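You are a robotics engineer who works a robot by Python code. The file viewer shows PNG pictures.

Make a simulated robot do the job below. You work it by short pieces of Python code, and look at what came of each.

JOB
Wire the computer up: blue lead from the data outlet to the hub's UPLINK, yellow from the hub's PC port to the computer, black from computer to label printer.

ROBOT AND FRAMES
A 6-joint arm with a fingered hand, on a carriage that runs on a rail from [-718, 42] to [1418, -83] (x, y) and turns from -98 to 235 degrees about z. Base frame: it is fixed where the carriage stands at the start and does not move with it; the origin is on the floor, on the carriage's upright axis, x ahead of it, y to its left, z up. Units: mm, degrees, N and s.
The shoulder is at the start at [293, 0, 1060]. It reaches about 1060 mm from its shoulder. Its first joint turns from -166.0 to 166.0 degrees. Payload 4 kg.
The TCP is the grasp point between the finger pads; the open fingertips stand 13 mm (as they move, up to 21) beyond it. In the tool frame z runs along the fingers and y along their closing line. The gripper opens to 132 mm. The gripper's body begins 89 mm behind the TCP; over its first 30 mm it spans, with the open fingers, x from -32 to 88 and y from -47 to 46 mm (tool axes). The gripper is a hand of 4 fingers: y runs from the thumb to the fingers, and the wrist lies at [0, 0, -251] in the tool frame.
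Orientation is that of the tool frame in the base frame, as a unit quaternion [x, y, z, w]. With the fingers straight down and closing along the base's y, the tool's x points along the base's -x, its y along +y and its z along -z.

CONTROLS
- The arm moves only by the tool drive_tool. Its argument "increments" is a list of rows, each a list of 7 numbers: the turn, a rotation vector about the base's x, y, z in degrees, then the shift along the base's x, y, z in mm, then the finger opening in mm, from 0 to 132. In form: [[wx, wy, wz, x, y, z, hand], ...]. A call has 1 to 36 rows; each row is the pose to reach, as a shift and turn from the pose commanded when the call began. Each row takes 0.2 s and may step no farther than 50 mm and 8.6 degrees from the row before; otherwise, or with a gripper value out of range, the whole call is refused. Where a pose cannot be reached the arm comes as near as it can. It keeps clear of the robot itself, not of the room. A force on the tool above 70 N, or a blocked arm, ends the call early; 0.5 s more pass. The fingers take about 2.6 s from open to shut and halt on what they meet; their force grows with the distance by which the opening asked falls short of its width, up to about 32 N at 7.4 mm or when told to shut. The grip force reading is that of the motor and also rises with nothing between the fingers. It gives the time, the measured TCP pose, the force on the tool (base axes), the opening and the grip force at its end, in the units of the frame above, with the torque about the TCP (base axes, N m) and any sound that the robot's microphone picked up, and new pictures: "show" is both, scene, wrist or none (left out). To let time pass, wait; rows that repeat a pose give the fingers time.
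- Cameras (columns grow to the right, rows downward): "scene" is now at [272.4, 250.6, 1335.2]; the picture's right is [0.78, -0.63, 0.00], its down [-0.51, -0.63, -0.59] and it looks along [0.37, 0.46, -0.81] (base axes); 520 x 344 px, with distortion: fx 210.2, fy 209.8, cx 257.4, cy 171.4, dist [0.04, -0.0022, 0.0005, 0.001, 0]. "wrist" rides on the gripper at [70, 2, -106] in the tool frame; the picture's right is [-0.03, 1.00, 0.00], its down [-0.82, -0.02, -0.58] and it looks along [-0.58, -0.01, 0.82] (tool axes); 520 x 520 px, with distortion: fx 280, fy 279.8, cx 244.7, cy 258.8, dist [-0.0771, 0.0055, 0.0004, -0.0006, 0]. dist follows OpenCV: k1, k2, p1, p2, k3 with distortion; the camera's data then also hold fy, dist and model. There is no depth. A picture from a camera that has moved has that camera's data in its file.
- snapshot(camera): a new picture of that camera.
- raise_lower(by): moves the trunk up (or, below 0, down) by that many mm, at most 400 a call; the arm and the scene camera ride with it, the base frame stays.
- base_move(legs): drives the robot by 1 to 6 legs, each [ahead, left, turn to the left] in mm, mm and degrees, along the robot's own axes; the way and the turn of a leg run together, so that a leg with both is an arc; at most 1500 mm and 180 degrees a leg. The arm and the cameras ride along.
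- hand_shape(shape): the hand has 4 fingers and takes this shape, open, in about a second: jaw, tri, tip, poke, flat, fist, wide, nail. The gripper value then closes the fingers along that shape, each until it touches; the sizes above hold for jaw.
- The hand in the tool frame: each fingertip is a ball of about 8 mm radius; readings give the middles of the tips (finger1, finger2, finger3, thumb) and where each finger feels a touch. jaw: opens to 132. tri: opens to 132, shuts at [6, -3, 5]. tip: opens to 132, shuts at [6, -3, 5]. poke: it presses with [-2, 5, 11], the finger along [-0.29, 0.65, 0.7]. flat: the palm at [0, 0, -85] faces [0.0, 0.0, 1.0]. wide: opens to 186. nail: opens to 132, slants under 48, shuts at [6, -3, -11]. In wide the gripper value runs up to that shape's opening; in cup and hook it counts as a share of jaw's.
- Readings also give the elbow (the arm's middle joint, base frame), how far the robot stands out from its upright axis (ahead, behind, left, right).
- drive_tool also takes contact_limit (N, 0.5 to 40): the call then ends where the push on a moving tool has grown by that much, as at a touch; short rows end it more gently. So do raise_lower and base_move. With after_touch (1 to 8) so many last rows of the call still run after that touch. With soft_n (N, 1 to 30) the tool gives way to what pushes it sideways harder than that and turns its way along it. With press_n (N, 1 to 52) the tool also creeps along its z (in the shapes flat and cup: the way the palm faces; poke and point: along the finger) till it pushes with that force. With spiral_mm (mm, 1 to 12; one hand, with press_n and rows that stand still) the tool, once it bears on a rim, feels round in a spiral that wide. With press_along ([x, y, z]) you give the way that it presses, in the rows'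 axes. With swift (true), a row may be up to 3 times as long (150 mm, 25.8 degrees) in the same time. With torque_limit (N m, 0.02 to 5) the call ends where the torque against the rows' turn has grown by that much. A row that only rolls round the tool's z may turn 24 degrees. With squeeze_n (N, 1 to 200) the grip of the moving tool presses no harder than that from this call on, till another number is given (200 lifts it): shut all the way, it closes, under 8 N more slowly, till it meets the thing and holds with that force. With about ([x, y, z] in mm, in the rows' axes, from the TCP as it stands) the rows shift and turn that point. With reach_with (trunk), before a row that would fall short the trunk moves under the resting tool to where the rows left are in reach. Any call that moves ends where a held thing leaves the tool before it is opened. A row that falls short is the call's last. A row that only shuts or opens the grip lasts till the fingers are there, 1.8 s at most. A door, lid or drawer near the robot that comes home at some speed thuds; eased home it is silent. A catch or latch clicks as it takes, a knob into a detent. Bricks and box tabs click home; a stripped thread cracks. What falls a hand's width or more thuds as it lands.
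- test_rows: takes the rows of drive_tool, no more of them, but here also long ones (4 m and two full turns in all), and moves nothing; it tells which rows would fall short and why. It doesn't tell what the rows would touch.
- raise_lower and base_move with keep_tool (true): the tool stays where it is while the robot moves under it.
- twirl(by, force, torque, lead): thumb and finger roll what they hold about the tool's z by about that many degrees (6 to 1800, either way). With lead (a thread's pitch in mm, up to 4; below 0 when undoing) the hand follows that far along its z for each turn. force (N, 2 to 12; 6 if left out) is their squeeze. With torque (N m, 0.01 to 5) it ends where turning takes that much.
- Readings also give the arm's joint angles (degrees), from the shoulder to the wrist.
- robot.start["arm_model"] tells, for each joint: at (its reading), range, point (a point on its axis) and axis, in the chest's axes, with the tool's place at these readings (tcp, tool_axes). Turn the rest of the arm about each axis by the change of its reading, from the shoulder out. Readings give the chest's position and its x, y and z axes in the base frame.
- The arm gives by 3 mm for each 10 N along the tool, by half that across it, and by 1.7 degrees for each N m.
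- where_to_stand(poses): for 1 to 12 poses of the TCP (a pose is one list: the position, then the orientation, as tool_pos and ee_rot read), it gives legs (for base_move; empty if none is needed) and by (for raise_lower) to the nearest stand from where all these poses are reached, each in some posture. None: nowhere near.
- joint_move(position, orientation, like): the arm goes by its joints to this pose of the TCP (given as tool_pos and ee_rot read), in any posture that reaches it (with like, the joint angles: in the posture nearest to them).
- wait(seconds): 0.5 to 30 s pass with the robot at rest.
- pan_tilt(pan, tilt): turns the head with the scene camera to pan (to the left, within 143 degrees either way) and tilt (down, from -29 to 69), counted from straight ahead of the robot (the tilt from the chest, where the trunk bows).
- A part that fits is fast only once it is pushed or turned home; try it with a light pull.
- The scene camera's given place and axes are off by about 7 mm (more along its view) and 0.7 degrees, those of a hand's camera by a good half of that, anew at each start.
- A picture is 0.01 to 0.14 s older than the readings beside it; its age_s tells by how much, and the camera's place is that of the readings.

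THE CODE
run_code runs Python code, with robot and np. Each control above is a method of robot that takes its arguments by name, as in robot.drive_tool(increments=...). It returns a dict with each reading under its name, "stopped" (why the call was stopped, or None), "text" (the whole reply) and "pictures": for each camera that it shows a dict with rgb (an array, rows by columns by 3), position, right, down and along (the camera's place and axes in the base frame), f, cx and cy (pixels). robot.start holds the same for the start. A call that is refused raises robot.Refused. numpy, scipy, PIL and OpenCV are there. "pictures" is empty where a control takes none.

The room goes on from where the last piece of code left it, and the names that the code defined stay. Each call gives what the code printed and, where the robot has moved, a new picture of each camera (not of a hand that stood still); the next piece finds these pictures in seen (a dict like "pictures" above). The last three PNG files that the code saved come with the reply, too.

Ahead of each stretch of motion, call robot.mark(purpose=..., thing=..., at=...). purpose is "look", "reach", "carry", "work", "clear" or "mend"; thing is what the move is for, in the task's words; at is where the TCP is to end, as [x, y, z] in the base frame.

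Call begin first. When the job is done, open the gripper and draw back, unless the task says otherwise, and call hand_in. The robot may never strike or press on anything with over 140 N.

Request:
begin()

```text
The code runs in /workdir/runs/start0.
time: 0.0
tool_pos: [43.2, 371.8, 1128.9]
ee_rot: [-0.001, 1.0, 0.0, 0.0]
wrist_force: [-0.1, -0.6, 0.3]
wrist_torque: [-0.02, 0.0, 0.02]
finger_gap: 131.9
finger_force: 0.0
shape: jaw
fingertips: [[18.3, 74.7, 4.4], [-17.6, 73.6, 4.8], [-18.0, -73.1, 4.9], [18.2, -73.4, 5.5]]
joint angles: [-124.0, 5.9, 0.0, 105.2, 0.0, 68.9, 34.0]
elbow: [245.7, 68.2, 1477.2]
trunk travel left (down, up): [-375.0, 253.0]
robot x, y, heading: [0.0, -2.0, 0.1]
stands out: [1660.0, 953.0, 455.0, 311.0]
chest position: [293.5, -0.5, 1059.3]
chest axes: [[1.0, 0.0, 0.0], [0.0, 1.0, 0.0], [0.0, 0.0, 1.0]]
head pan, tilt: [50.8, 53.8]
at 0 s; pictures: scene, wrist
```

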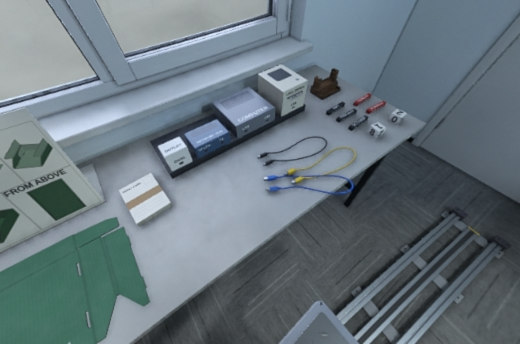

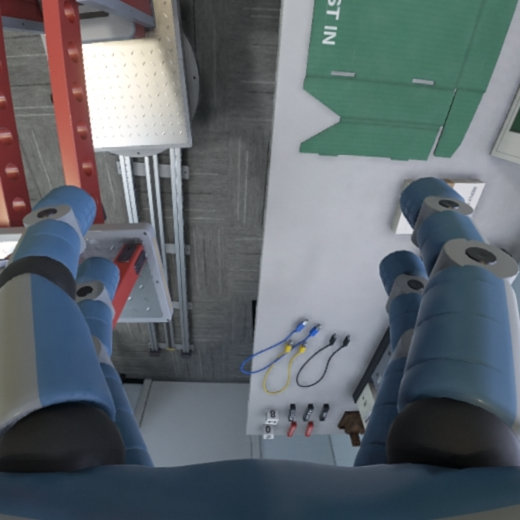

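```python
from PIL import Image
import cv2, json
print({k:v for k,v in robot.start.items() if k not in('pictures','text')})
for c,p in robot.start['pictures'].items():
    print(c,{k:v for k,v in p.items() if k!='rgb'})
p=robot.start['pictures']['scene']
Image.fromarray(p['rgb'][40:220,130:390]).resize((1300,900),Image.BICUBIC).save('a.png')
p=robot.start['pictures']['wrist']
Image.fromarray(p['rgb'][280:460,220:420]).resize((1000,900),Image.BICUBIC).save('b.png')
```

```text
{'stopped': None, 'time': 0.0, 'tool_pos': [43.2, 371.8, 1128.9], 'ee_rot': [-0.001, 1.0, 0.0, 0.0], 'wrist_force': [-0.1, -0.6, 0.3], 'wrist_torque': [-0.02, 0.0, 0.02], 'finger_gap': 131.9, 'finger_force': 0.0, 'shape': 'jaw', 'fingertips': [[18.3, 74.7, 4.4], [-17.6, 73.6, 4.8], [-18.0, -73.1, 4.9], [18.2, -73.4, 5.5]], 'joint angles': [-124.0, 5.9, 0.0, 105.2, 0.0, 68.9, 34.0], 'elbow': [245.7, 68.2, 1477.2], 'trunk travel left (down, up)': [-375.0, 253.0], 'robot x, y, heading': [0.0, -2.0, 0.1], 'stands out': [1660.0, 953.0, 455.0, 311.0], 'chest position': [293.5, -0.5, 1059.3], 'chest axes': [[1.0, 0.0, 0.0], [0.0, 1.0, 0.0], [0.0, 0.0, 1.0]], 'head pan, tilt': [50.8, 53.8], 'arm_model': {'at': [-123.97, 5.86, 0.0, 105.19, 0.0, 68.95, 33.97], 'range': [[-164.0, 164.0], [-84.0, 118.0], [0.0, 0.0], [2.0, 147.0], [-164.0, 164.0], [-115.0, 115.0], [-172.0, 172.0]], 'point': [[0.0, 0.0, -162.5], [0.0, 0.0, 0.0], [-7.3, 10.8, 126.5], [-46.5, 69.0, 417.7], [-117.3, 174.0, 411.8], [-250.6, 371.9, 320.0], [-250.6, 371.9, 250.0]], 'axis': [[0.0, 0.0, -1.0], [-0.8293, -0.5588, 0.0], [0.0, 0.0, 0.0], [-0.8293, -0.5588, 0.0], [-0.5215, 0.7739, -0.3592], [-0.8293, -0.5588, 0.0], [0.0, 0.0, -1.0]], 'slides': [False, False, False, False, False, False, False], 'tcp': [-250.6, 371.9, 68.7], 'tool_axes': [[-1.0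, 0.0, 0.0], [0.0, 1.0, 0.0], [0.0, 0.0, -1.0]]}}
scene {'position': array([ 272.4,  250.6, 1335.2]), 'right': array([ 0.7755, -0.6314,  0.    ]), 'down': array([-0.5094, -0.6256, -0.5908]), 'along': array([ 0.373 ,  0.4582, -0.8068]), 'f': 210.2, 'cx': 257.4, 'cy': 171.4, 'fy': 209.8, 'dist': array([ 0.04  , -0.0022,  0.0005,  0.001 ,  0.    ]), 'model': 'radial', 'age_s': 0.033}
wrist {'position': array([ -27.5,  373.3, 1234.9]), 'right': array([ 0.0261,  0.9997, -0.0012]), 'down': array([ 0.8161, -0.0207,  0.5775]), 'along': array([ 0.5772, -0.016 , -0.8164]), 'f': 280.0, 'cx': 244.7, 'cy': 258.8, 'fy': 279.8, 'dist': array([-0.0771,  0.0055,  0.0004, -0.0006,  0.    ]), 'model': 'radial', 'age_s': 0.019}
at 0 s; pictures: a.png, b.png
```

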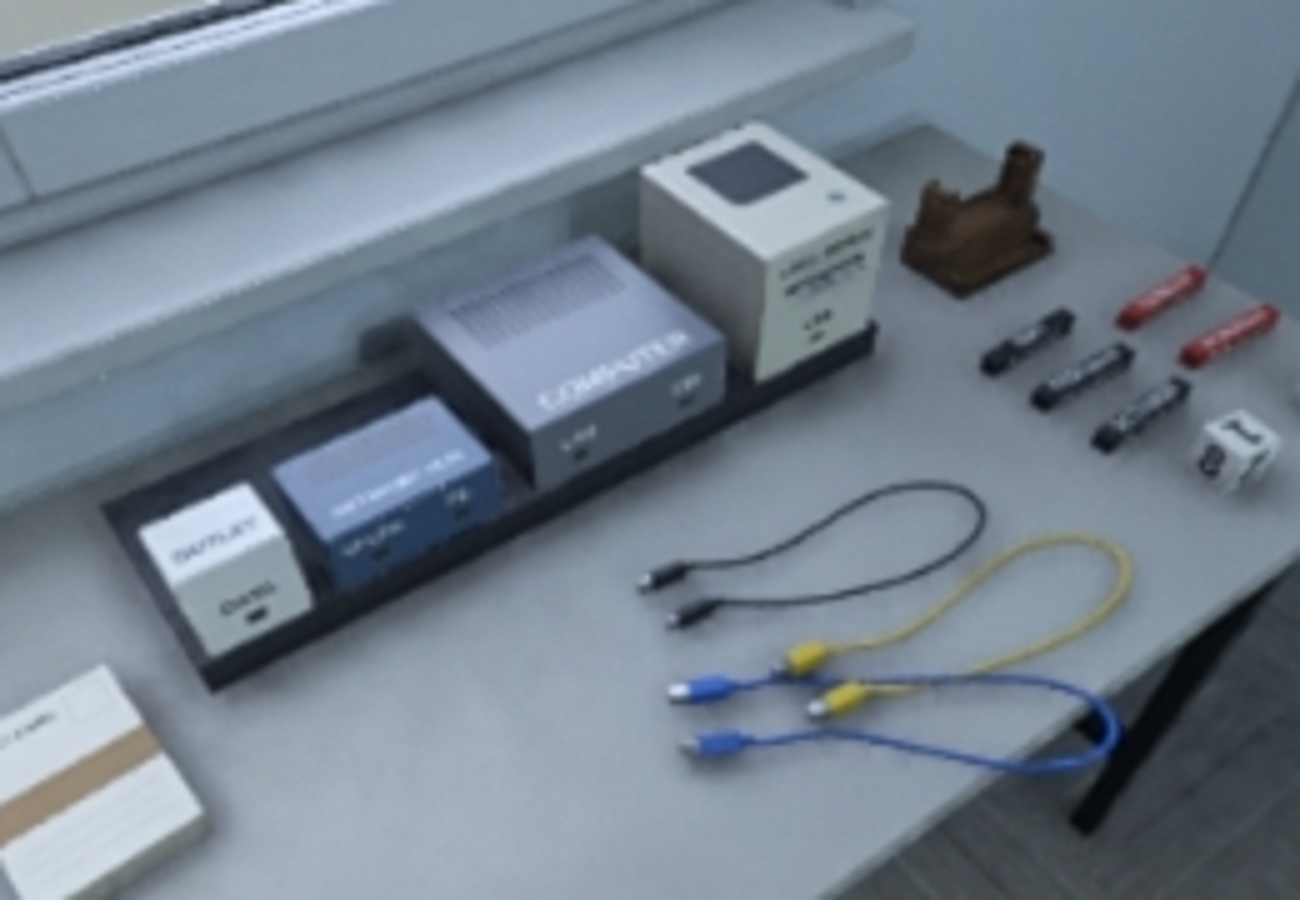

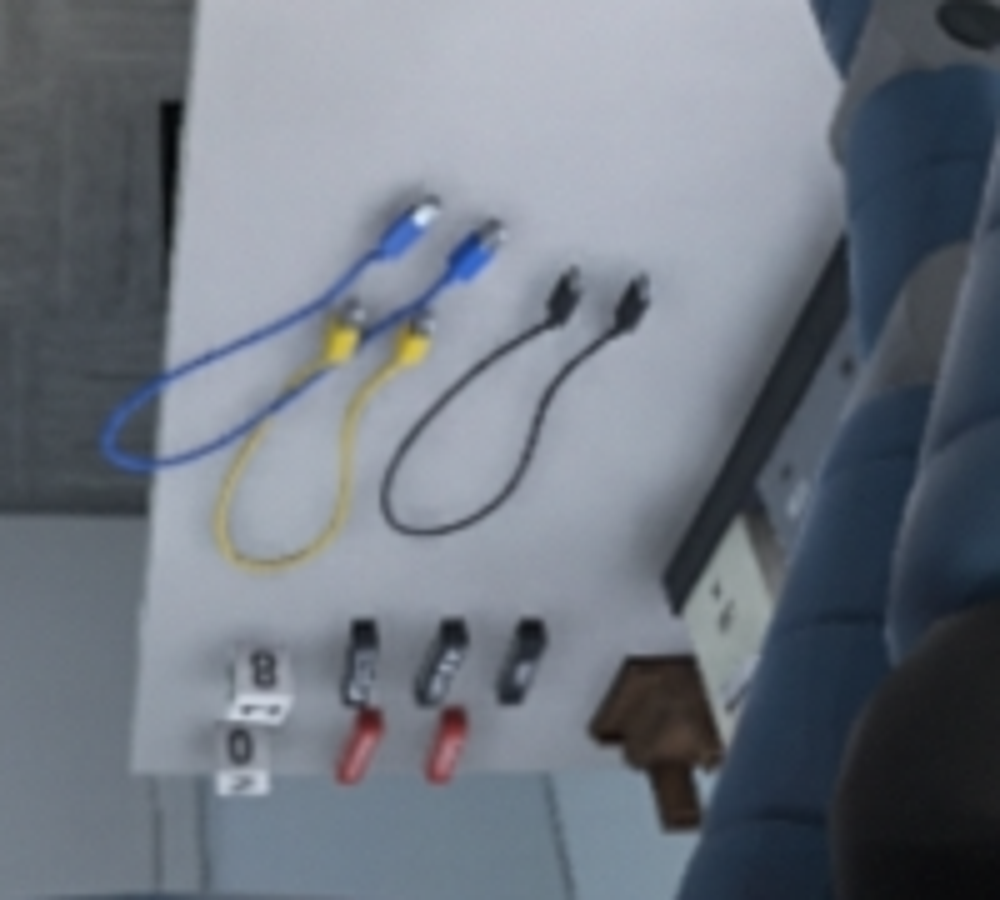

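```python
from scipy.spatial.transform import Rotation as R
from scipy.optimize import least_squares
np.set_printoptions(precision=1,suppress=True,linewidth=150)
def Kof(p): return np.array([[p['f'],0,p['cx']],[0,p.get('fy',p['f']),p['cy']],[0,0,1.]])
def Rof(p): return np.array([p['right'],p['down'],p['along']],float)
def ray(p,uv):
    n=cv2.undistortPointsIter(np.array([[uv]],float),Kof(p),np.array(p['dist'],float),None,None,(3,100,1e-9))[0,0]
    d=Rof(p).T@np.array([n[0],n[1],1.]); return np.array(p['position'],float),d/np.linalg.norm(d)
def proj(p,X):
    X=np.atleast_2d(np.array(X,float)); Xc=(X-p['position'])@Rof(p).T
    uv,_=cv2.projectPoints(Xc,np.zeros(3),np.zeros(3),Kof(p),np.array(p['dist'],float)); return uv[:,0]
def onz(p,uv,z):
    o,d=ray(p,uv); return o+d*(z-o[2])/d[2]
def tri(*obs):
    A=np.zeros((3,3));b=np.zeros(3);rs=[]
    for p,uv in obs:
        o,d=ray(p,uv);M=np.eye(3)-np.outer(d,d);A+=M;b+=M@o;rs.append((o,M))
    X=np.linalg.solve(A,b); return X,np.array([np.linalg.norm(M@(X-o)) for o,M in rs])
def crop(p,x0,y0,x1,y1,s,name,gamma=1.0,grid=True):
    im=p['rgb'][y0:y1,x0:x1]
    if gamma!=1: im=(255*(im/255.)**gamma).astype(np.uint8)
    im=cv2.resize(im,None,fx=s,fy=s,interpolation=cv2.INTER_CUBIC)
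    if grid:
        st=10 if s>=6 else 20
        for x in range((x0+st-1)//st*st,x1,st):
            X=int((x-x0+.5)*s); cv2.line(im,(X,0),(X,8),(255,0,0),1); cv2.putText(im,str(x),(X-12,20),0,.38,(255,0,0),1)
        for y in range((y0+st-1)//st*st,y1,st):
            Y=int((y-y0+.5)*s); cv2.line(im,(0,Y),(8,Y),(255,0,0),1); cv2.putText(im,str(y),(10,Y+4),0,.38,(255,0,0),1)
    Image.fromarray(im).save(name)
S0=robot.start['pictures']['scene'];W0=robot.start['pictures']['wrist']
a=lambda x,y:(130+x/5-.5,40+y/5-.5)
b=lambda x,y:(220+x/5-.5,280+y/5-.5)
for n,u,v in [('blueA',a(718,743),b(402,236)),('blueB',a(708,688),b(470,260)),('yelA',a(845,698),b(342,340)),('yelB',a(806,657),b(413,346)),('blkA',a(698,611),b(562,300)),('blkB',a(668,574),b(630,308)),('rack',a(873,355),b(664,578))]:
    print(n,*tri((S0,u),(W0,v)))
```

```text
blueA [544.5 502.8 740.5] [0.5 0.5]
blueB [571.4 543.  735.2] [0.6 0.6]
yelA [639.8 478.1 733.9] [0.9 0.9]
yelB [641.1 518.2 738.3] [0.9 0.9]
blkA [613.6 601.6 730.7] [0.4 0.4]
blkB [616.9 640.  735.2] [0.2 0.2]
rack [935.1 729.9 726. ] [0.9 0.9]
at 0 s; pictures: none, as the robot has not moved
```

```python
for n,u in [('rack FL bottom',a(213,692)),('rack FR bottom',a(873,355)),('table edge',a(820,897)),('table edge',a(1295,565)),('far corner',a(930,123))]:
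    print(n,onz(S0,u,728))
A=onz(S0,a(213,692),728);B=onz(S0,a(873,355),728)
e=(B-A)/np.linalg.norm(B-A);nn=np.array([-e[1],e[0],0]);print(e,np.degrees(np.arctan2(e[1],e[0])))
def onplane(p,uv,P,n):
    o,d=ray(p,uv);return o+d*((P-o)@n)/(d@n)
for n,u in [('rack top',a(207,662)),('data',a(257,614)),('uplink',a(381,553)),('pc',a(461,512)),('lan',a(582,453)),('usb',a(686,399)),('prn',a(818,335)),('outlet top',a(172,585)),('hubtop',a(328,545)),('comp top',a(530,433)),('prn top',a(765,260))]:
    print(n,onplane(S0,u,A+nn*5,nn),onplane(S0,u,A+nn*15,nn))
crop(S0,150,90,310,190,8,'a.png',0.8)
```

```text
rack FL bottom [305.  761.3 728. ]
rack FR bottom [932.3 727.3 728. ]
table edge [524.8 385.7 728. ]
table edge [992.  352.4 728. ]
far corner [1277.6  969.7  728. ]
[ 1.  -0.1  0. ] -3.1060287854317616
rack top [311.6 766.  752.9] [312.4 775.9 741.6]
data [354.3 763.6 773.9] [355.9 773.6 763.1]
uplink [448.3 758.5 774.5] [451.7 768.4 763.6]
pc [514.1 755.  776.3] [518.8 764.7 765.4]
lan [621.2 749.2 776. ] [627.9 758.8 765.2]
usb [721.7 743.7 778.9] [730.4 753.2 768.1]
prn [861.9 736.1 777.7] [873.3 745.5 766.9]
outlet top [316.1 765.7 830.9] [316.9 775.7 821.1]
hubtop [414.9 760.3 804.3] [417.6 770.2 794. ]
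comp top [578.2 751.5 818.6] [584.1 761.2 808.6]
prn top [791.4 739.9 875.1] [801.4 749.4 866.2]
at 0 s; pictures: a.png
```

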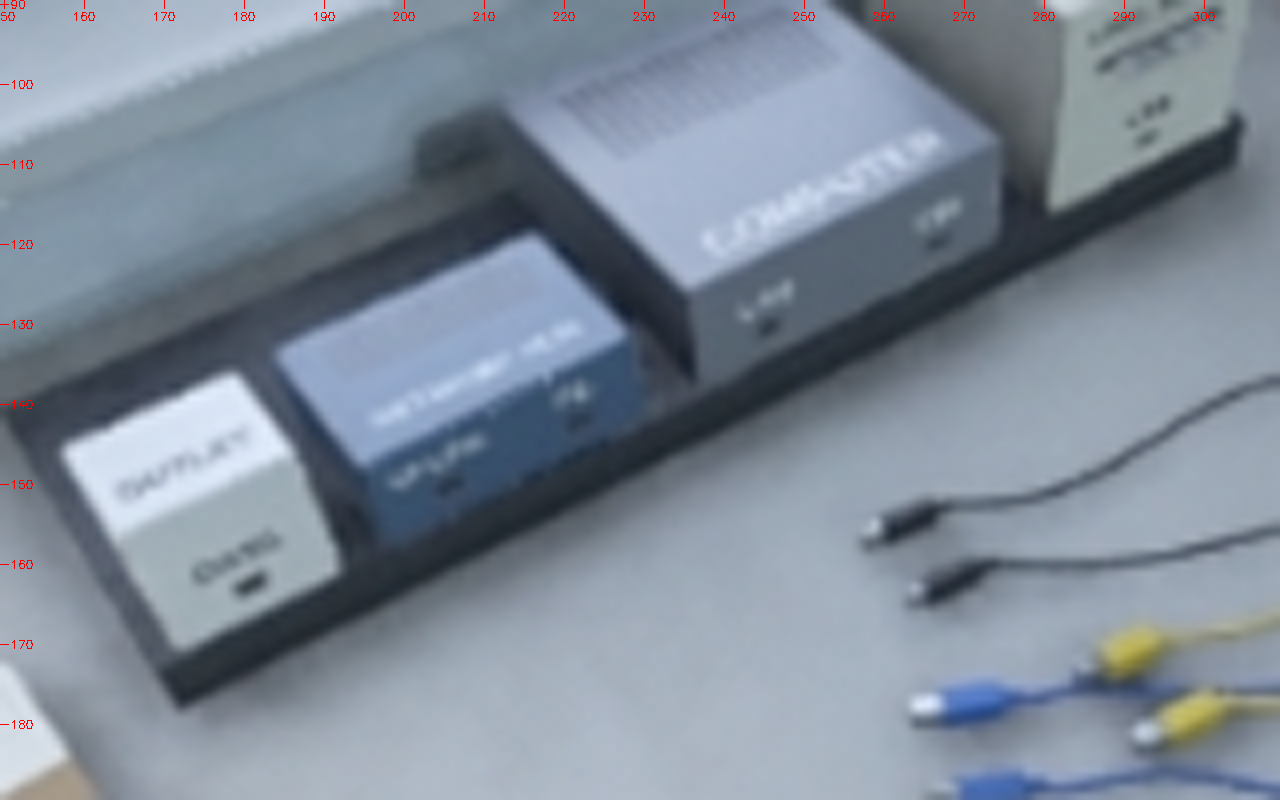

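```python
def ori(psi,th,opt=2):
    d=np.array([np.cos(np.radians(psi)),np.sin(np.radians(psi)),0]);Z=np.array([0,0,1.]);s,c=np.sin(np.radians(th)),np.cos(np.radians(th))
    z=d*s-Z*c; x=(d*c+Z*s) if opt==2 else -(d*c+Z*s)
    return R.from_matrix(np.array([x,np.cross(z,x),z]).T)
for opt in(1,2):
  for th in (0,30):
    P=[[544,503,742,140],[571,543,742,135],[640,478,742,170],[641,518,742,170],[614,602,742,170],[617,640,742,170],[354,745,775,87],[620,730,775,87],[862,718,775,87]]
    r=robot.where_to_stand(poses=[list(p[:3])+list(ori(p[3],th,opt).as_quat()) for p in P])
    print(opt,th,r['text'])
Image.fromarray(W0['rgb']).resize((1040,1040),Image.BICUBIC).save('a.png')
print(onz(W0,(148,228),800),onz(W0,(170,320),800), tri((W0,(170,320)),(S0,(320,301))))
```

```text
1 0 legs: [[202.3, -11.9, 0.0], [0.0, 0.0, 30.0]]
by: 0.0
1 30 legs: [[202.3, -11.9, 0.0], [0.0, 0.0, 15.0]]
by: 0.0
2 0 legs: [[281.2, -16.5, 0.0], [0.0, 0.0, 30.0]]
by: 0.0
2 30 legs: [[202.3, -11.9, 0.0], [0.0, 0.0, 15.0]]
by: 0.0
[208.3 194.3 800. ] [446.3 190.4 800. ] (array([395. , 208.2, 846.4]), array([1.9, 1.9]))
at 0 s; pictures: scene, wrist, a.png
```

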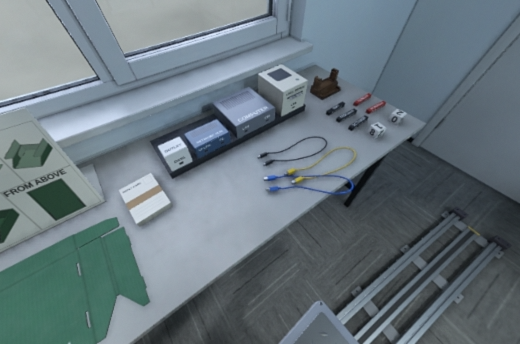

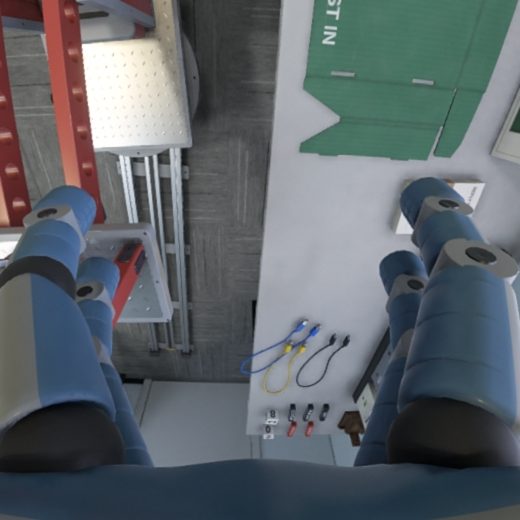

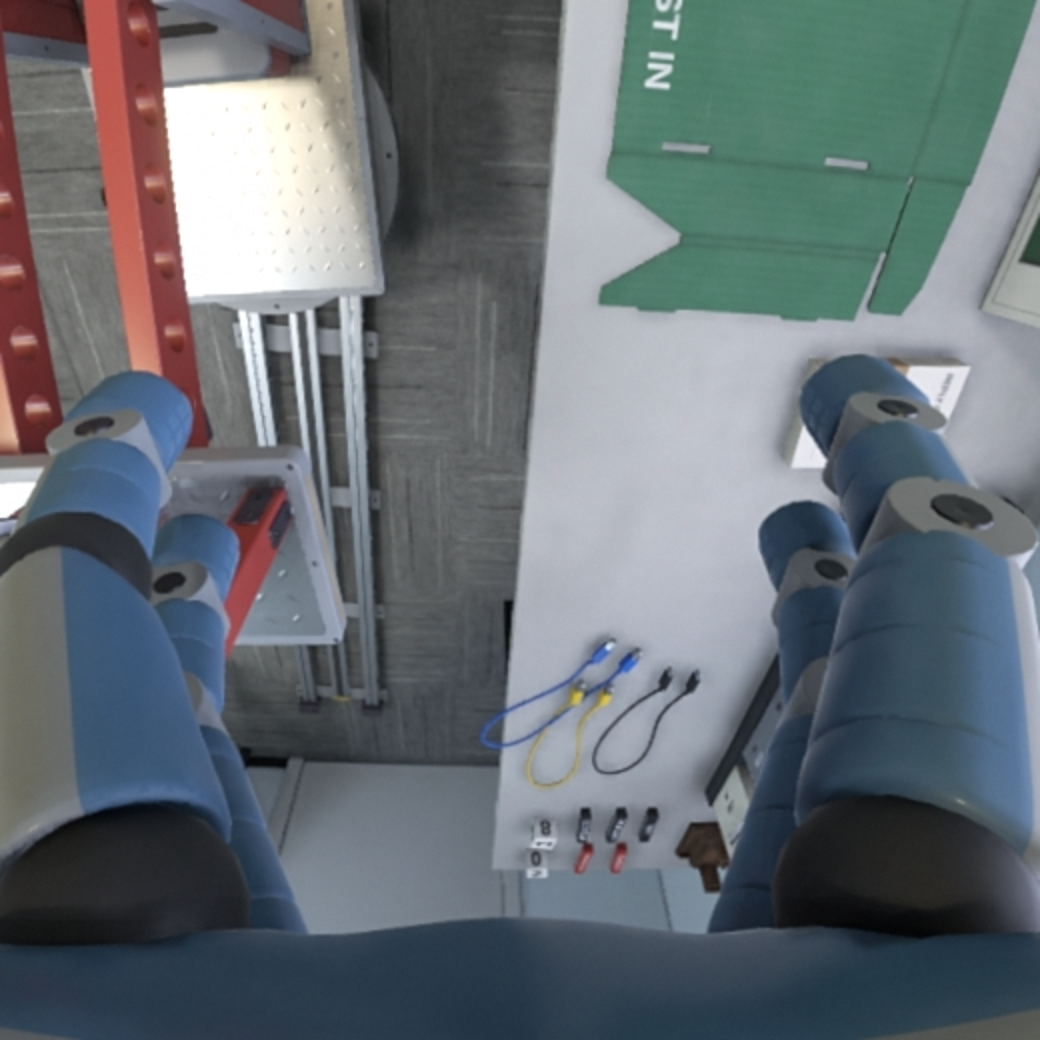

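```python
robot.mark(purpose="reach",thing="blue lead",at=[132,327,1129])
r=robot.base_move(legs=[[285,-16.7,0],[0,0,30]])
print(r['text'])
S1=r['pictures']['scene']
crop(S1,160,60,460,280,4,'a.png',0.9)
```

```text
time: 3.5
tool_pos: [134.1, 326.1, 1129.7]
ee_rot: [-0.261, 0.965, -0.001, 0.0]
wrist_force: [0.3, 1.7, -1.3]
wrist_torque: [0.0, 0.02, -0.01]
finger_gap: 131.9
finger_force: 0.1
shape: jaw
fingertips: [[18.3, 74.7, 4.4], [-17.6, 73.6, 4.8], [-18.0, -73.1, 4.9], [18.2, -73.4, 5.5]]
joint angles: [-124.0, 5.9, 0.0, 105.2, 0.0, 69.0, 34.0]
elbow: [466.4, 165.6, 1477.2]
trunk travel left (down, up): [-375.0, 253.0]
robot x, y, heading: [284.7, -16.1, 30.1]
stands out: [1171.0, 1074.0, 825.0, 932.0]
chest position: [537.4, 131.5, 1059.7]
chest axes: [[0.8645, 0.5026, 0.0], [-0.5026, 0.8645, 0.0], [0.0, 0.0, 1.0]]
head pan, tilt: [50.8, 53.8]
at 4 s; pictures: scene, wrist, a.png
```

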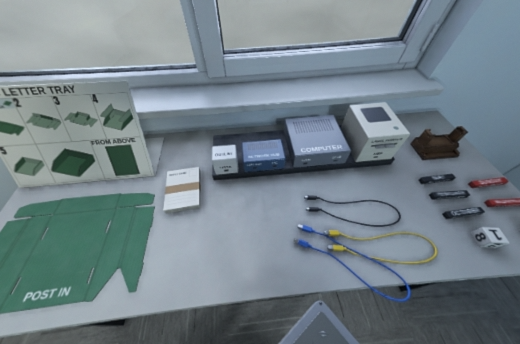

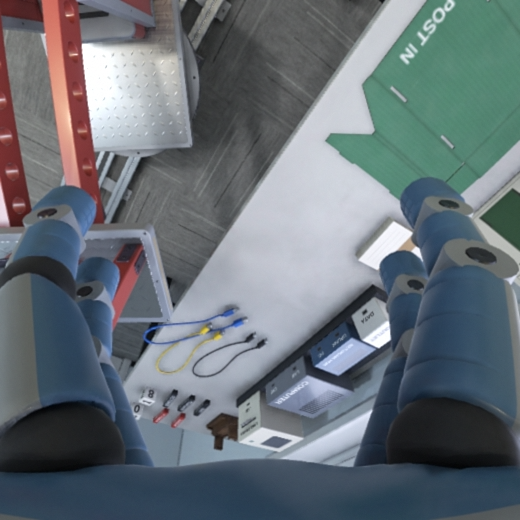

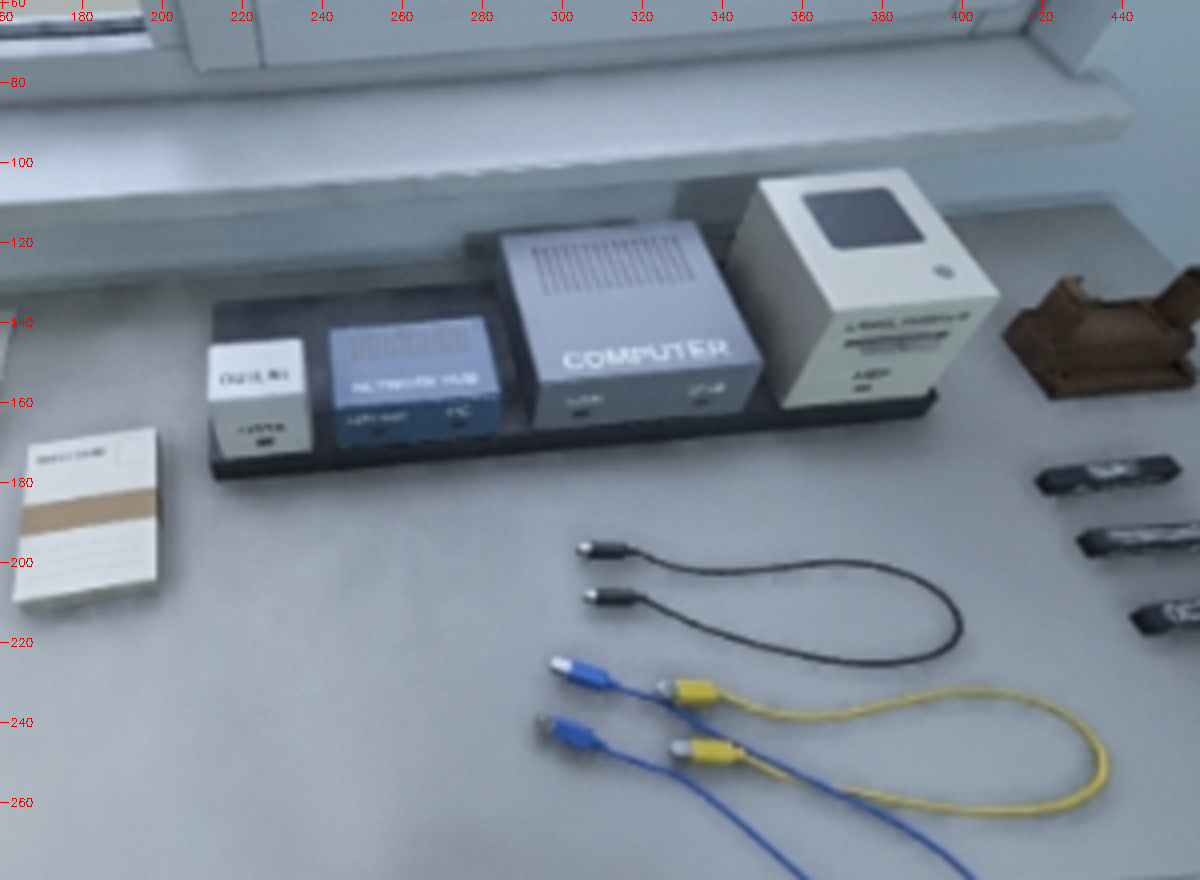

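```python
from scipy.interpolate import CubicSpline, PchipInterpolator
from scipy.spatial.transform import Slerp, RotationSpline
W1=r['pictures'].get('wrist') or seen['wrist']
last=r
def cur(): return np.array(last['tool_pos'],float),R.from_quat(last['ee_rot'])
def mkrows(wps,grip,v=40,w=7,n=None,g0=None,ease=True):
    p0,r0=cur()
    P=np.array([p0]+[np.array(x[0],float) for x in wps]);Rs=R.concatenate([r0]+[x[1] for x in wps])
    seg=[max(np.linalg.norm(P[i+1]-P[i])/v,np.degrees((Rs[i+1]*Rs[i].inv()).magnitude())/w,1e-3) for i in range(len(P)-1)]
    T=np.r_[0,np.cumsum(seg)]
    fp=PchipInterpolator(T,P) if len(P)>2 else (lambda t:P[0]+np.outer(t/T[-1],P[1]-P[0]))
    fr=Slerp(T,Rs)
    N=n or max(2,int(np.ceil(T[-1]))+(2 if ease else 0))
    while True:
        u=np.arange(N+1)/N
        if ease:
            wv=np.minimum(1,np.minimum(np.arange(N)+.8,N-np.arange(N)-.2)/2.2);u=np.r_[0,np.cumsum(wv)]/wv.sum()
        t=np.clip(u*T[-1],0,T[-1]);pp=fp(t);rr=fr(t)
        if np.linalg.norm(np.diff(pp,axis=0),axis=1).max()<49 and np.degrees((rr[1:]*rr[:-1].inv()).magnitude()).max()<8.4: break
        N+=1
    return [list(map(float,np.r_[np.degrees((rr[i]*r0.inv()).as_rotvec()),pp[i]-p0,grip])) for i in range(1,N+1)]
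def brief(r):
    for k in ['stopped','time','tool_pos','ee_rot','wrist_force','wrist_torque','finger_gap','finger_force','fingertips','joint angles']: print(k,r.get(k),end=' | ')
    print()
    known=('time','tool_pos','ee_rot','wrist_force','wrist_torque','finger_gap','finger_force','fingertips','joint angles','elbow','trunk','robot x','stands out','chest','head pan','shape')
    for l in r['text'].split('\n'):
        if not l.startswith(known): print('  >',l)
def drive(rows,**k):
    global last
    last=robot.drive_tool(increments=rows,**k); brief(last); return last
c=lambda x,y:(160+x/4-.5,60+y/4-.5)
for n,u,v in [('blueA',c(537,718),c(597,742)),('blueB',c(550,662),c(612,683)),('yelA',c(670,747),c(738,752)),('yelB',c(656,688),c(720,693)),('blkA',c(584,597),c(637,597)),('blkB',c(577,549),c(630,550))]:
    U,V=onz(S1,u,738),onz(S1,v,738);print(n,U,V,np.linalg.norm(U-V),np.degrees(np.arctan2(*(U-V)[1::-1])))
for n,u,v in [('data',a(257,614),c(265,440)),('uplink',a(381,553),c(380,430)),('pc',a(461,512),c(459,423)),('lan',a(582,453),c(581,412)),('usb',a(686,399),c(702,400)),('prn',a(818,335),c(863,387))]:
    print(n,*tri((S0,u),(S1,v)))
rows=mkrows([([270,500,1100],ori(188,0)),([430,560,990],ori(163,0)),([540,507,860],ori(143,0))],132)
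print(len(rows),robot.test_rows(increments=rows)['text'])
```

```text
blueA [526.7 517.8 738. ] [563.5 495.4 738. ] 43.108758308479736 148.64388123768242
blueB [546.9 556.5 738. ] [587.  534.3 738. ] 45.80399780713809 151.05273951868935
yelA [612.2 484.7 738. ] [656.9 474.7 738. ] 45.8482764767039 167.42871510969326
yelB [617.1 526.  738. ] [661.  515.8 738. ] 45.067186726425085 166.84964635239788
blkA [587.1 603.5 738. ] [627.5 597.3 738. ] 40.88119227274461 171.27799789884403
blkB [593.9 645.3 738. ] [635.6 638.  738. ] 42.33814784686822 169.95985180790186
data [355.1 772.5 765.6] [1. 1.]
uplink [453.1 773.9 758.3] [0.6 0.6]
pc [521.8 771.3 758.3] [0.1 0.1]
lan [626.9 759.4 766.2] [1.4 1.4]
usb [738.9 763.3 757.4] [0.5 0.5]
prn [885.7 756.8 754.9] [0.9 0.9]
18 would fall short: row 3, 4, 5, 6, 7, 8, 9, 10, 11, 12, 13, 14, 15, 16, 17, 18 (row 3: the arm would meet the robot's body; short by 12.0 mm and 1.0 degrees; another posture of the arm reaches the last pose; with reach_with the robot looks for a place from which the rows are in reach)
fingertips at the last pose, as now bent (base frame): [[570.0, 577.0, 854.0], [599.0, 555.0, 854.0], [510.0, 437.0, 853.0], [481.0, 459.0, 853.0]]
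at 4 s; pictures: scene, wrist
```

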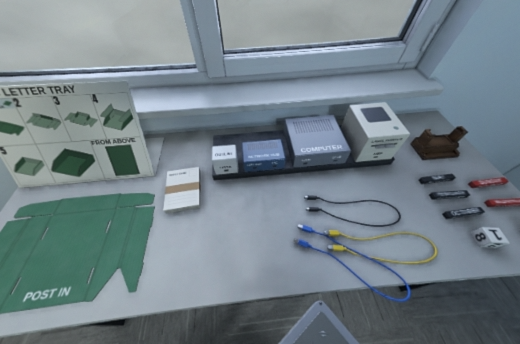

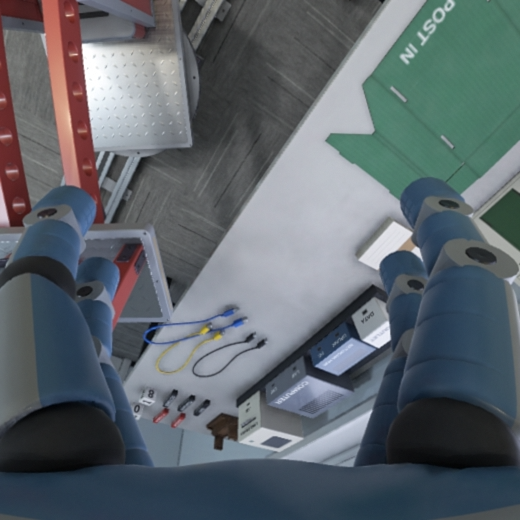

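```python
sh=np.array([537.4,131.5])
def pol(az,rad,z): return [sh[0]+rad*np.cos(np.radians(az)),sh[1]+rad*np.sin(np.radians(az)),z]
for z in(1160,1200,1250,1300):
  for rad in (450,380):
    rows=mkrows([(pol(142,rad,z),ori(198,0)),(pol(125,rad,z+10),ori(181,0)),(pol(104,rad,z-10),ori(163,0)),(pol(90,400,1080),ori(152,0)),([540,507,880],ori(149,0))],132,v=45)
    print(z,rad,len(rows),robot.test_rows(increments=rows)['text'].split('\n')[0])
```

```text
1160 450 20 would fall short: row 4, 5, 6, 7, 8, 9, 10, 11, 12, 13, 14, 15, 16, 17, 18, 19, 20 (row 4: the arm would meet the robot's body; short by 5.0 mm and 1.0 degrees; another posture of the arm reaches the last pose; with reach_with the robot looks for a place from which the rows are in reach)
1160 380 19 would fall short: row 4, 5, 6, 7, 8, 9, 10, 11, 12, 13, 14, 15, 16, 17, 18, 19 (row 4: the arm would meet the robot's body; short by 32.0 mm and 4.0 degrees; another posture of the arm reaches the last pose; with reach_with the robot looks for a place from which the rows are in reach)
1200 450 21 every row is in reach
1200 380 19 every row is in reach
1250 450 22 every row is in reach
1250 380 21 every row is in reach
1300 450 25 every row is in reach
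1300 380 24 every row is in reach
at 4 s; pictures: scene, wrist
```

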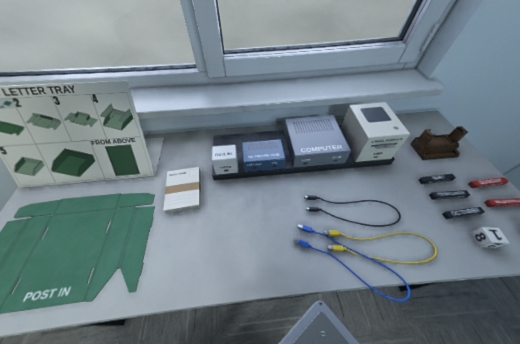

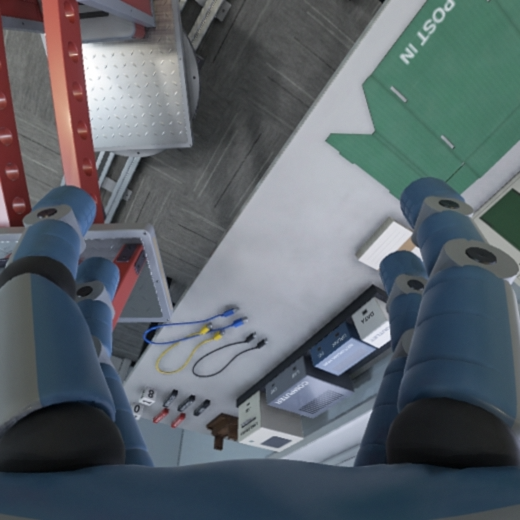

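```python
rows=mkrows([(pol(142,430,1205),ori(198,0)),(pol(125,420,1220),ori(181,0)),(pol(104,410,1200),ori(163,0)),(pol(90,395,1080),ori(152,0)),([544,507,850],ori(149,0))],70,v=45)
t=robot.test_rows(increments=rows)['text'];print(t)
if t.startswith('every'):
    robot.mark(purpose="reach",thing="blue lead, near plug",at=[544,507,850])
    drive(rows,show='both')
    W2=last['pictures']['wrist'];S2=last['pictures']['scene']
    Image.fromarray(W2['rgb']).resize((1040,1040),Image.BICUBIC).save('a.png')
```

```text
every row is in reach
fingertips at the last pose, as now bent (base frame): [[567.0, 580.0, 844.0], [598.0, 561.0, 844.0], [521.0, 434.0, 843.0], [490.0, 453.0, 843.0]]
stopped None | time 8.0 | tool_pos [544.8, 506.5, 848.6] | ee_rot [0.268, 0.963, 0.0, 0.002] | wrist_force [0.9, -0.1, 0.0] | wrist_torque [-0.01, -0.02, -0.01] | finger_gap 70.2 | finger_force 0.0 | fingertips [[17.8, 42.4, 6.0], [-18.3, 42.2, 6.6], [-17.7, -41.4, 5.7], [17.7, -43.4, 5.1]] | joint angles [-58.9, 22.7, 0.0, 135.7, -0.4, 21.6, 30.6] | 
  > joints allow a turn about the tool's z of: [140.0, -200.0]
at 8 s; pictures: scene, wrist, a.png
```

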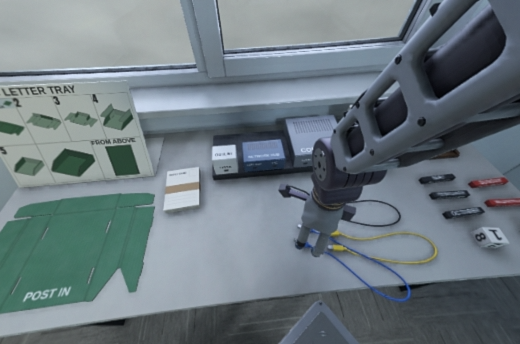

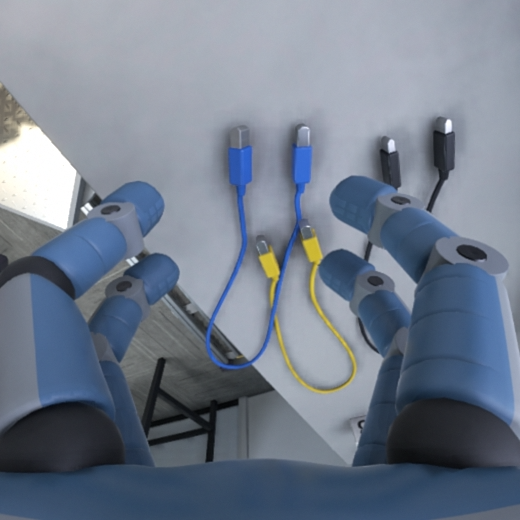

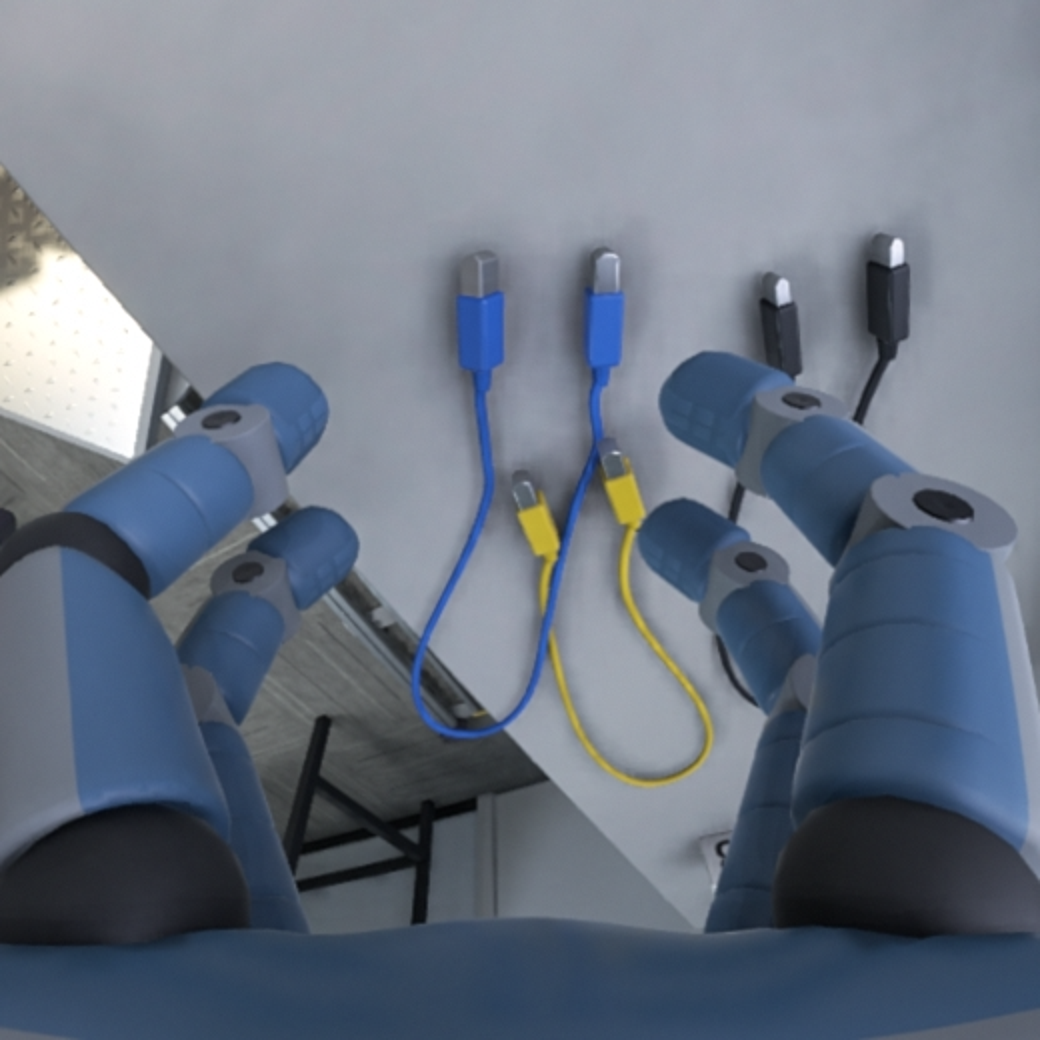

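```python
crop(W2,215,110,335,210,10,'a.png',0.9)
crop(W2,360,105,470,205,10,'b.png',0.6)
crop(W2,240,205,340,295,10,'c.png',0.9)
print({k:v for k,v in W2.items() if k!='rgb'})
```

```text
{'position': array([484.1, 543. , 955.4]), 'right': array([0.5, 0.8, 0. ]), 'down': array([ 0.7, -0.4,  0.6]), 'along': array([ 0.5, -0.3, -0.8]), 'f': 280.0, 'cx': 244.7, 'cy': 258.8, 'fy': 279.8, 'dist': array([-0.1,  0. ,  0. , -0. ,  0. ]), 'model': 'radial', 'age_s': 0.047}
at 8 s; pictures: a.png, b.png, c.png
```

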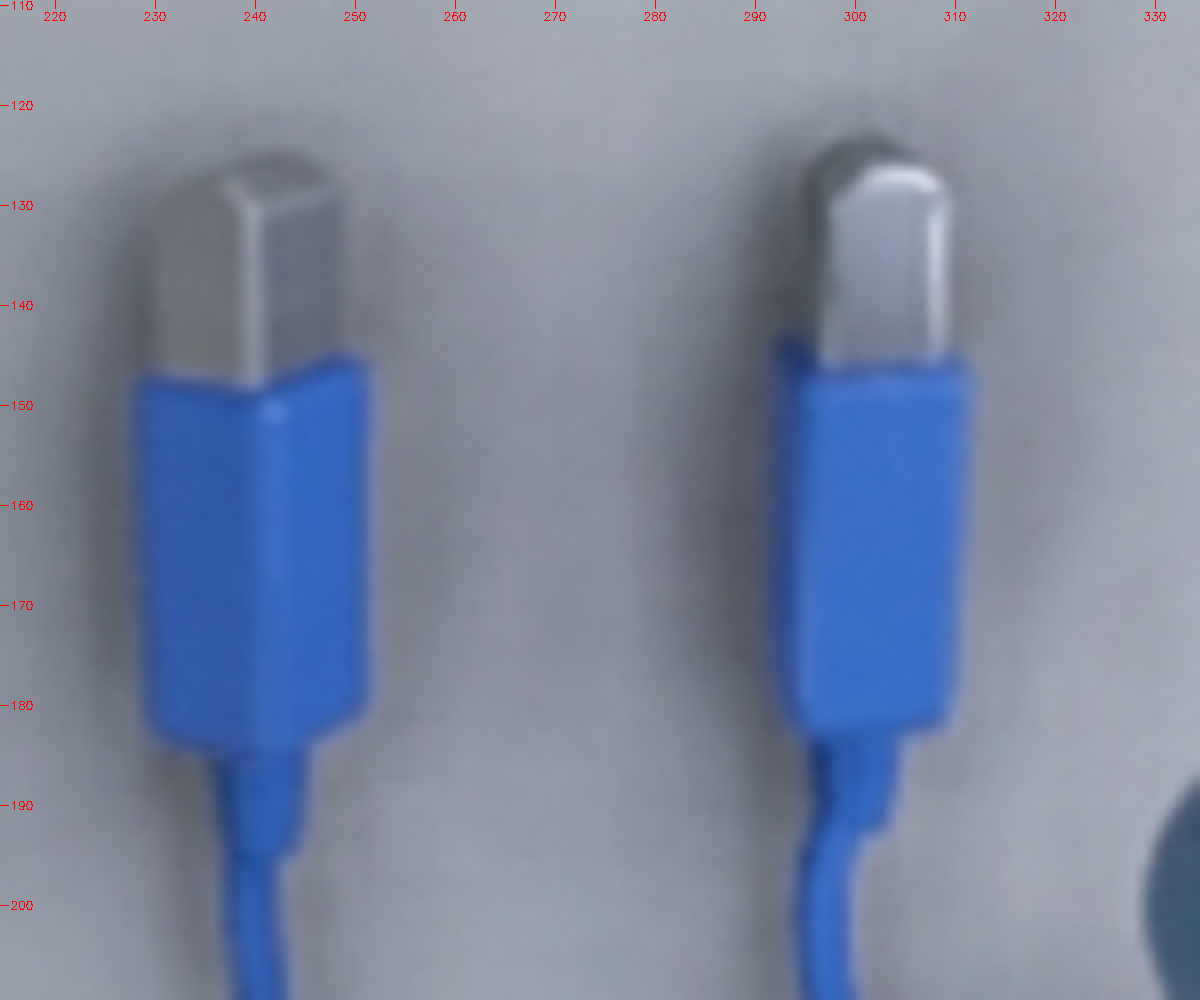

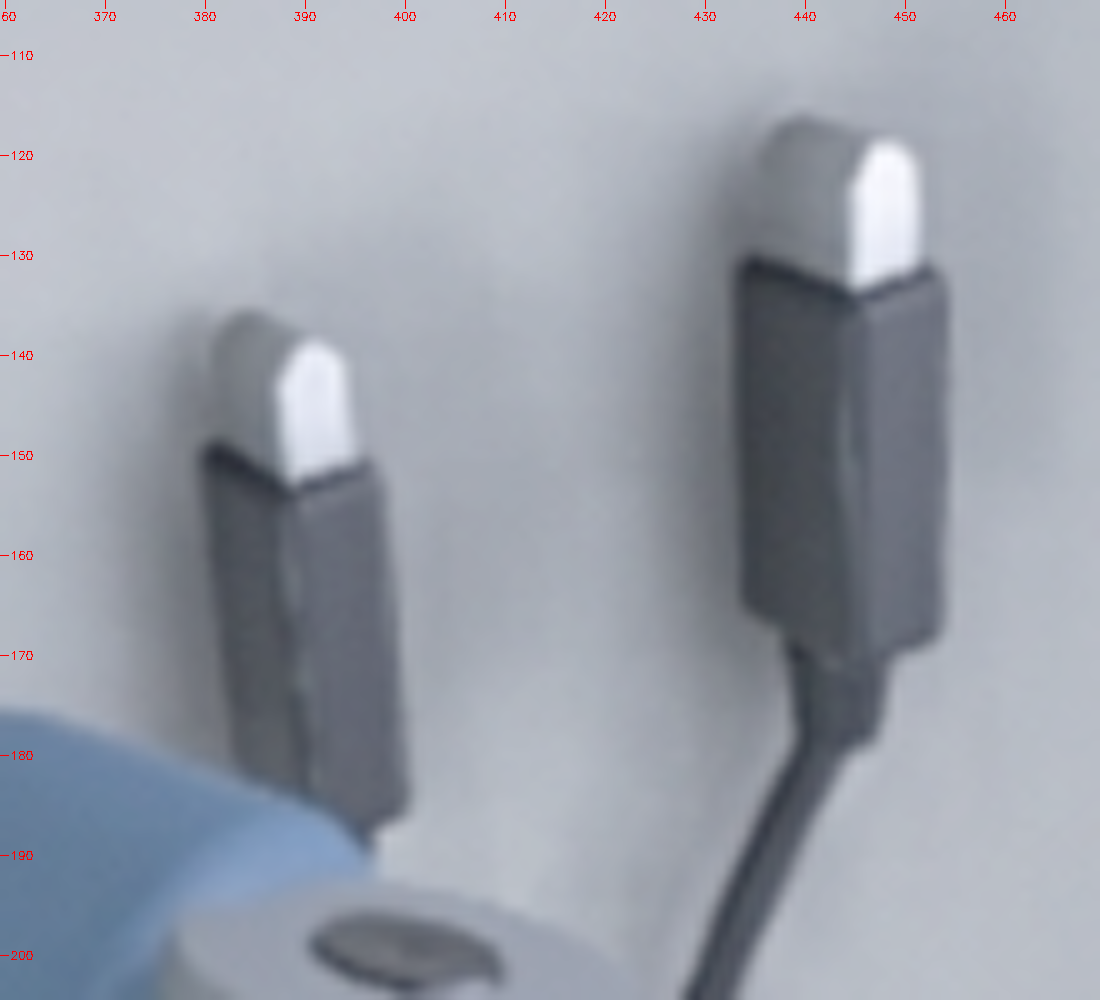

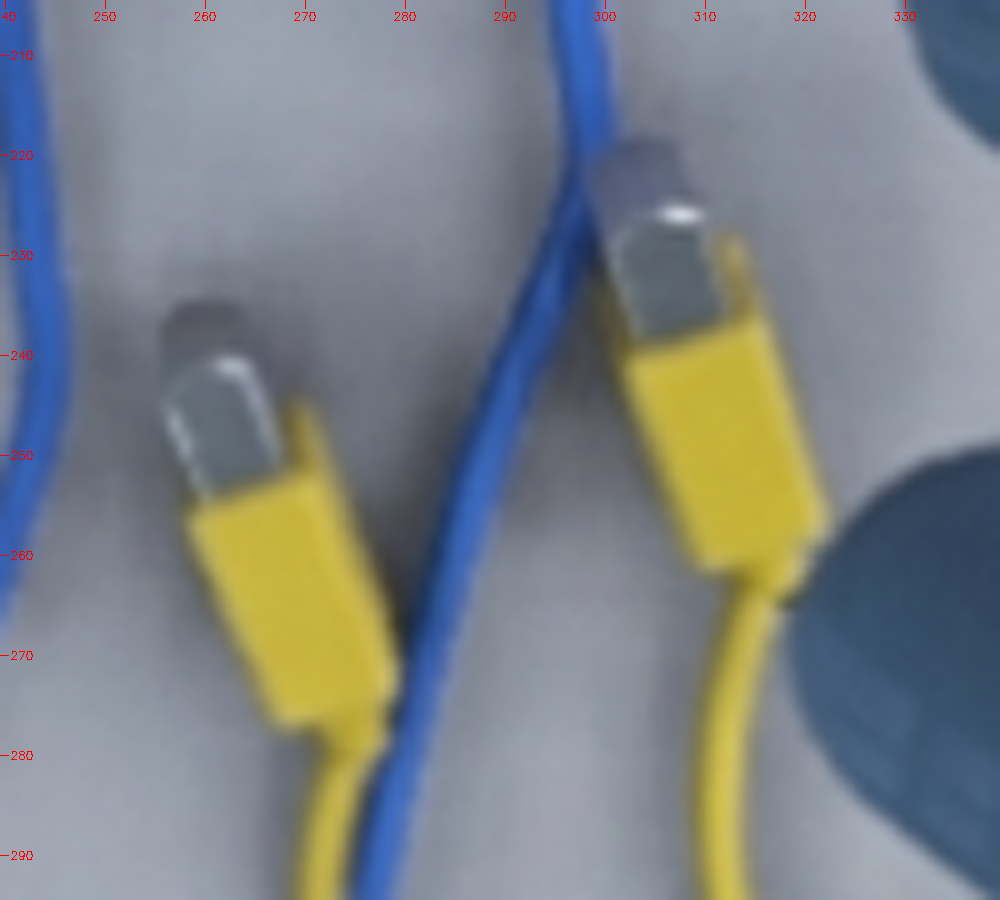

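```python
np.set_printoptions(precision=2,suppress=True,linewidth=150)
def show(n,pts,z):
    Q=np.array([onz(W2,u,z) for u in pts]);print(n);print(Q[:,:2].round(1).tolist(), np.linalg.norm(Q-np.roll(Q,-1,0),axis=1))
show('B top',[(295,147),(311.3,145.7),(309.3,181.7),(294,183)],742)
show('B nose',[(296.6,146),(309,145.5),(309.3,128.5),(298,129)],740)
show('A left',[(228,147),(241,148.7),(241.5,185),(229.3,183)],740)
show('A right',[(241,148.7),(251.3,145),(251.3,180.5),(241.5,185)],740)
show('yA',[(258.3,255.7),(271,252),(279,273.5),(267,277.5)],742)
show('yB',[(302.3,240),(315.5,236.3),(322.5,257.5),(310,262)],742)
show('kB top',[(445.3,134.5),(454,131.5),(453.7,168),(446,171.5)],742)
show('kA top',[(389,154),(397.7,151),(400.5,185.5),(391,189)],742)
# vertical edge directions
for n,u in [('B',(295,147)),('kB',(445.3,134.5)),('kA',(389,154)),('yA',(271,252))]:
    X=onz(W2,u,742);print(n,proj(W2,[X,X-[0,0,12],X-[0,0,16]]).round(1).tolist())
```

```text
B top
[[546.6, 547.2], [552.1, 557.9], [576.4, 544.6], [570.9, 533.8]] [12.03 27.68 12.09 27.75]
B nose
[[547.2, 548.6], [551.7, 556.6], [541.0, 562.0], [537.0, 554.9]] [ 9.24 12.04  8.17 12.  ]
A left
[[520.6, 505.1], [526.8, 512.5], [550.8, 497.5], [544.2, 490.2]] [ 9.72 28.32  9.84 27.9 ]
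A right
[[526.8, 512.5], [528.7, 520.4], [551.8, 506.0], [550.8, 497.5]] [ 8.1  27.28  8.63 28.32]
yA
[[615.8, 474.0], [618.5, 486.0], [644.7, 480.2], [642.8, 467.9]] [12.29 26.85 12.5  27.69]
yB
[[622.3, 516.1], [625.1, 527.8], [649.9, 523.9], [648.4, 511.7]] [12.02 25.14 12.29 26.45]
kB top
[[596.5, 648.6], [597.7, 655.1], [626.6, 649.5], [626.2, 643.2]] [ 6.64 29.46  6.3  30.24]
kA top
[[588.5, 606.3], [589.8, 612.9], [618.3, 607.1], [617.2, 599.3]] [ 6.68 29.14  7.82 29.48]
B [[295.0, 147.0], [292.6, 143.2], [291.9, 142.0]]
kB [[445.3, 134.5], [436.3, 131.1], [433.5, 130.1]]
kA [[389.0, 154.0], [382.6, 149.9], [380.5, 148.6]]
yA [[271.0, 252.0], [270.0, 244.9], [269.7, 242.7]]
at 8 s; pictures: none, as the robot has not moved
```

```python
crop(S1,210,145,310,180,12,'a.png',0.8)
crop(S1,300,135,400,170,12,'b.png',0.8)
crop(W1,240,290,400,440,7,'c.png',0.7)
```

```text
at 8 s; pictures: a.png, b.png, c.png
```

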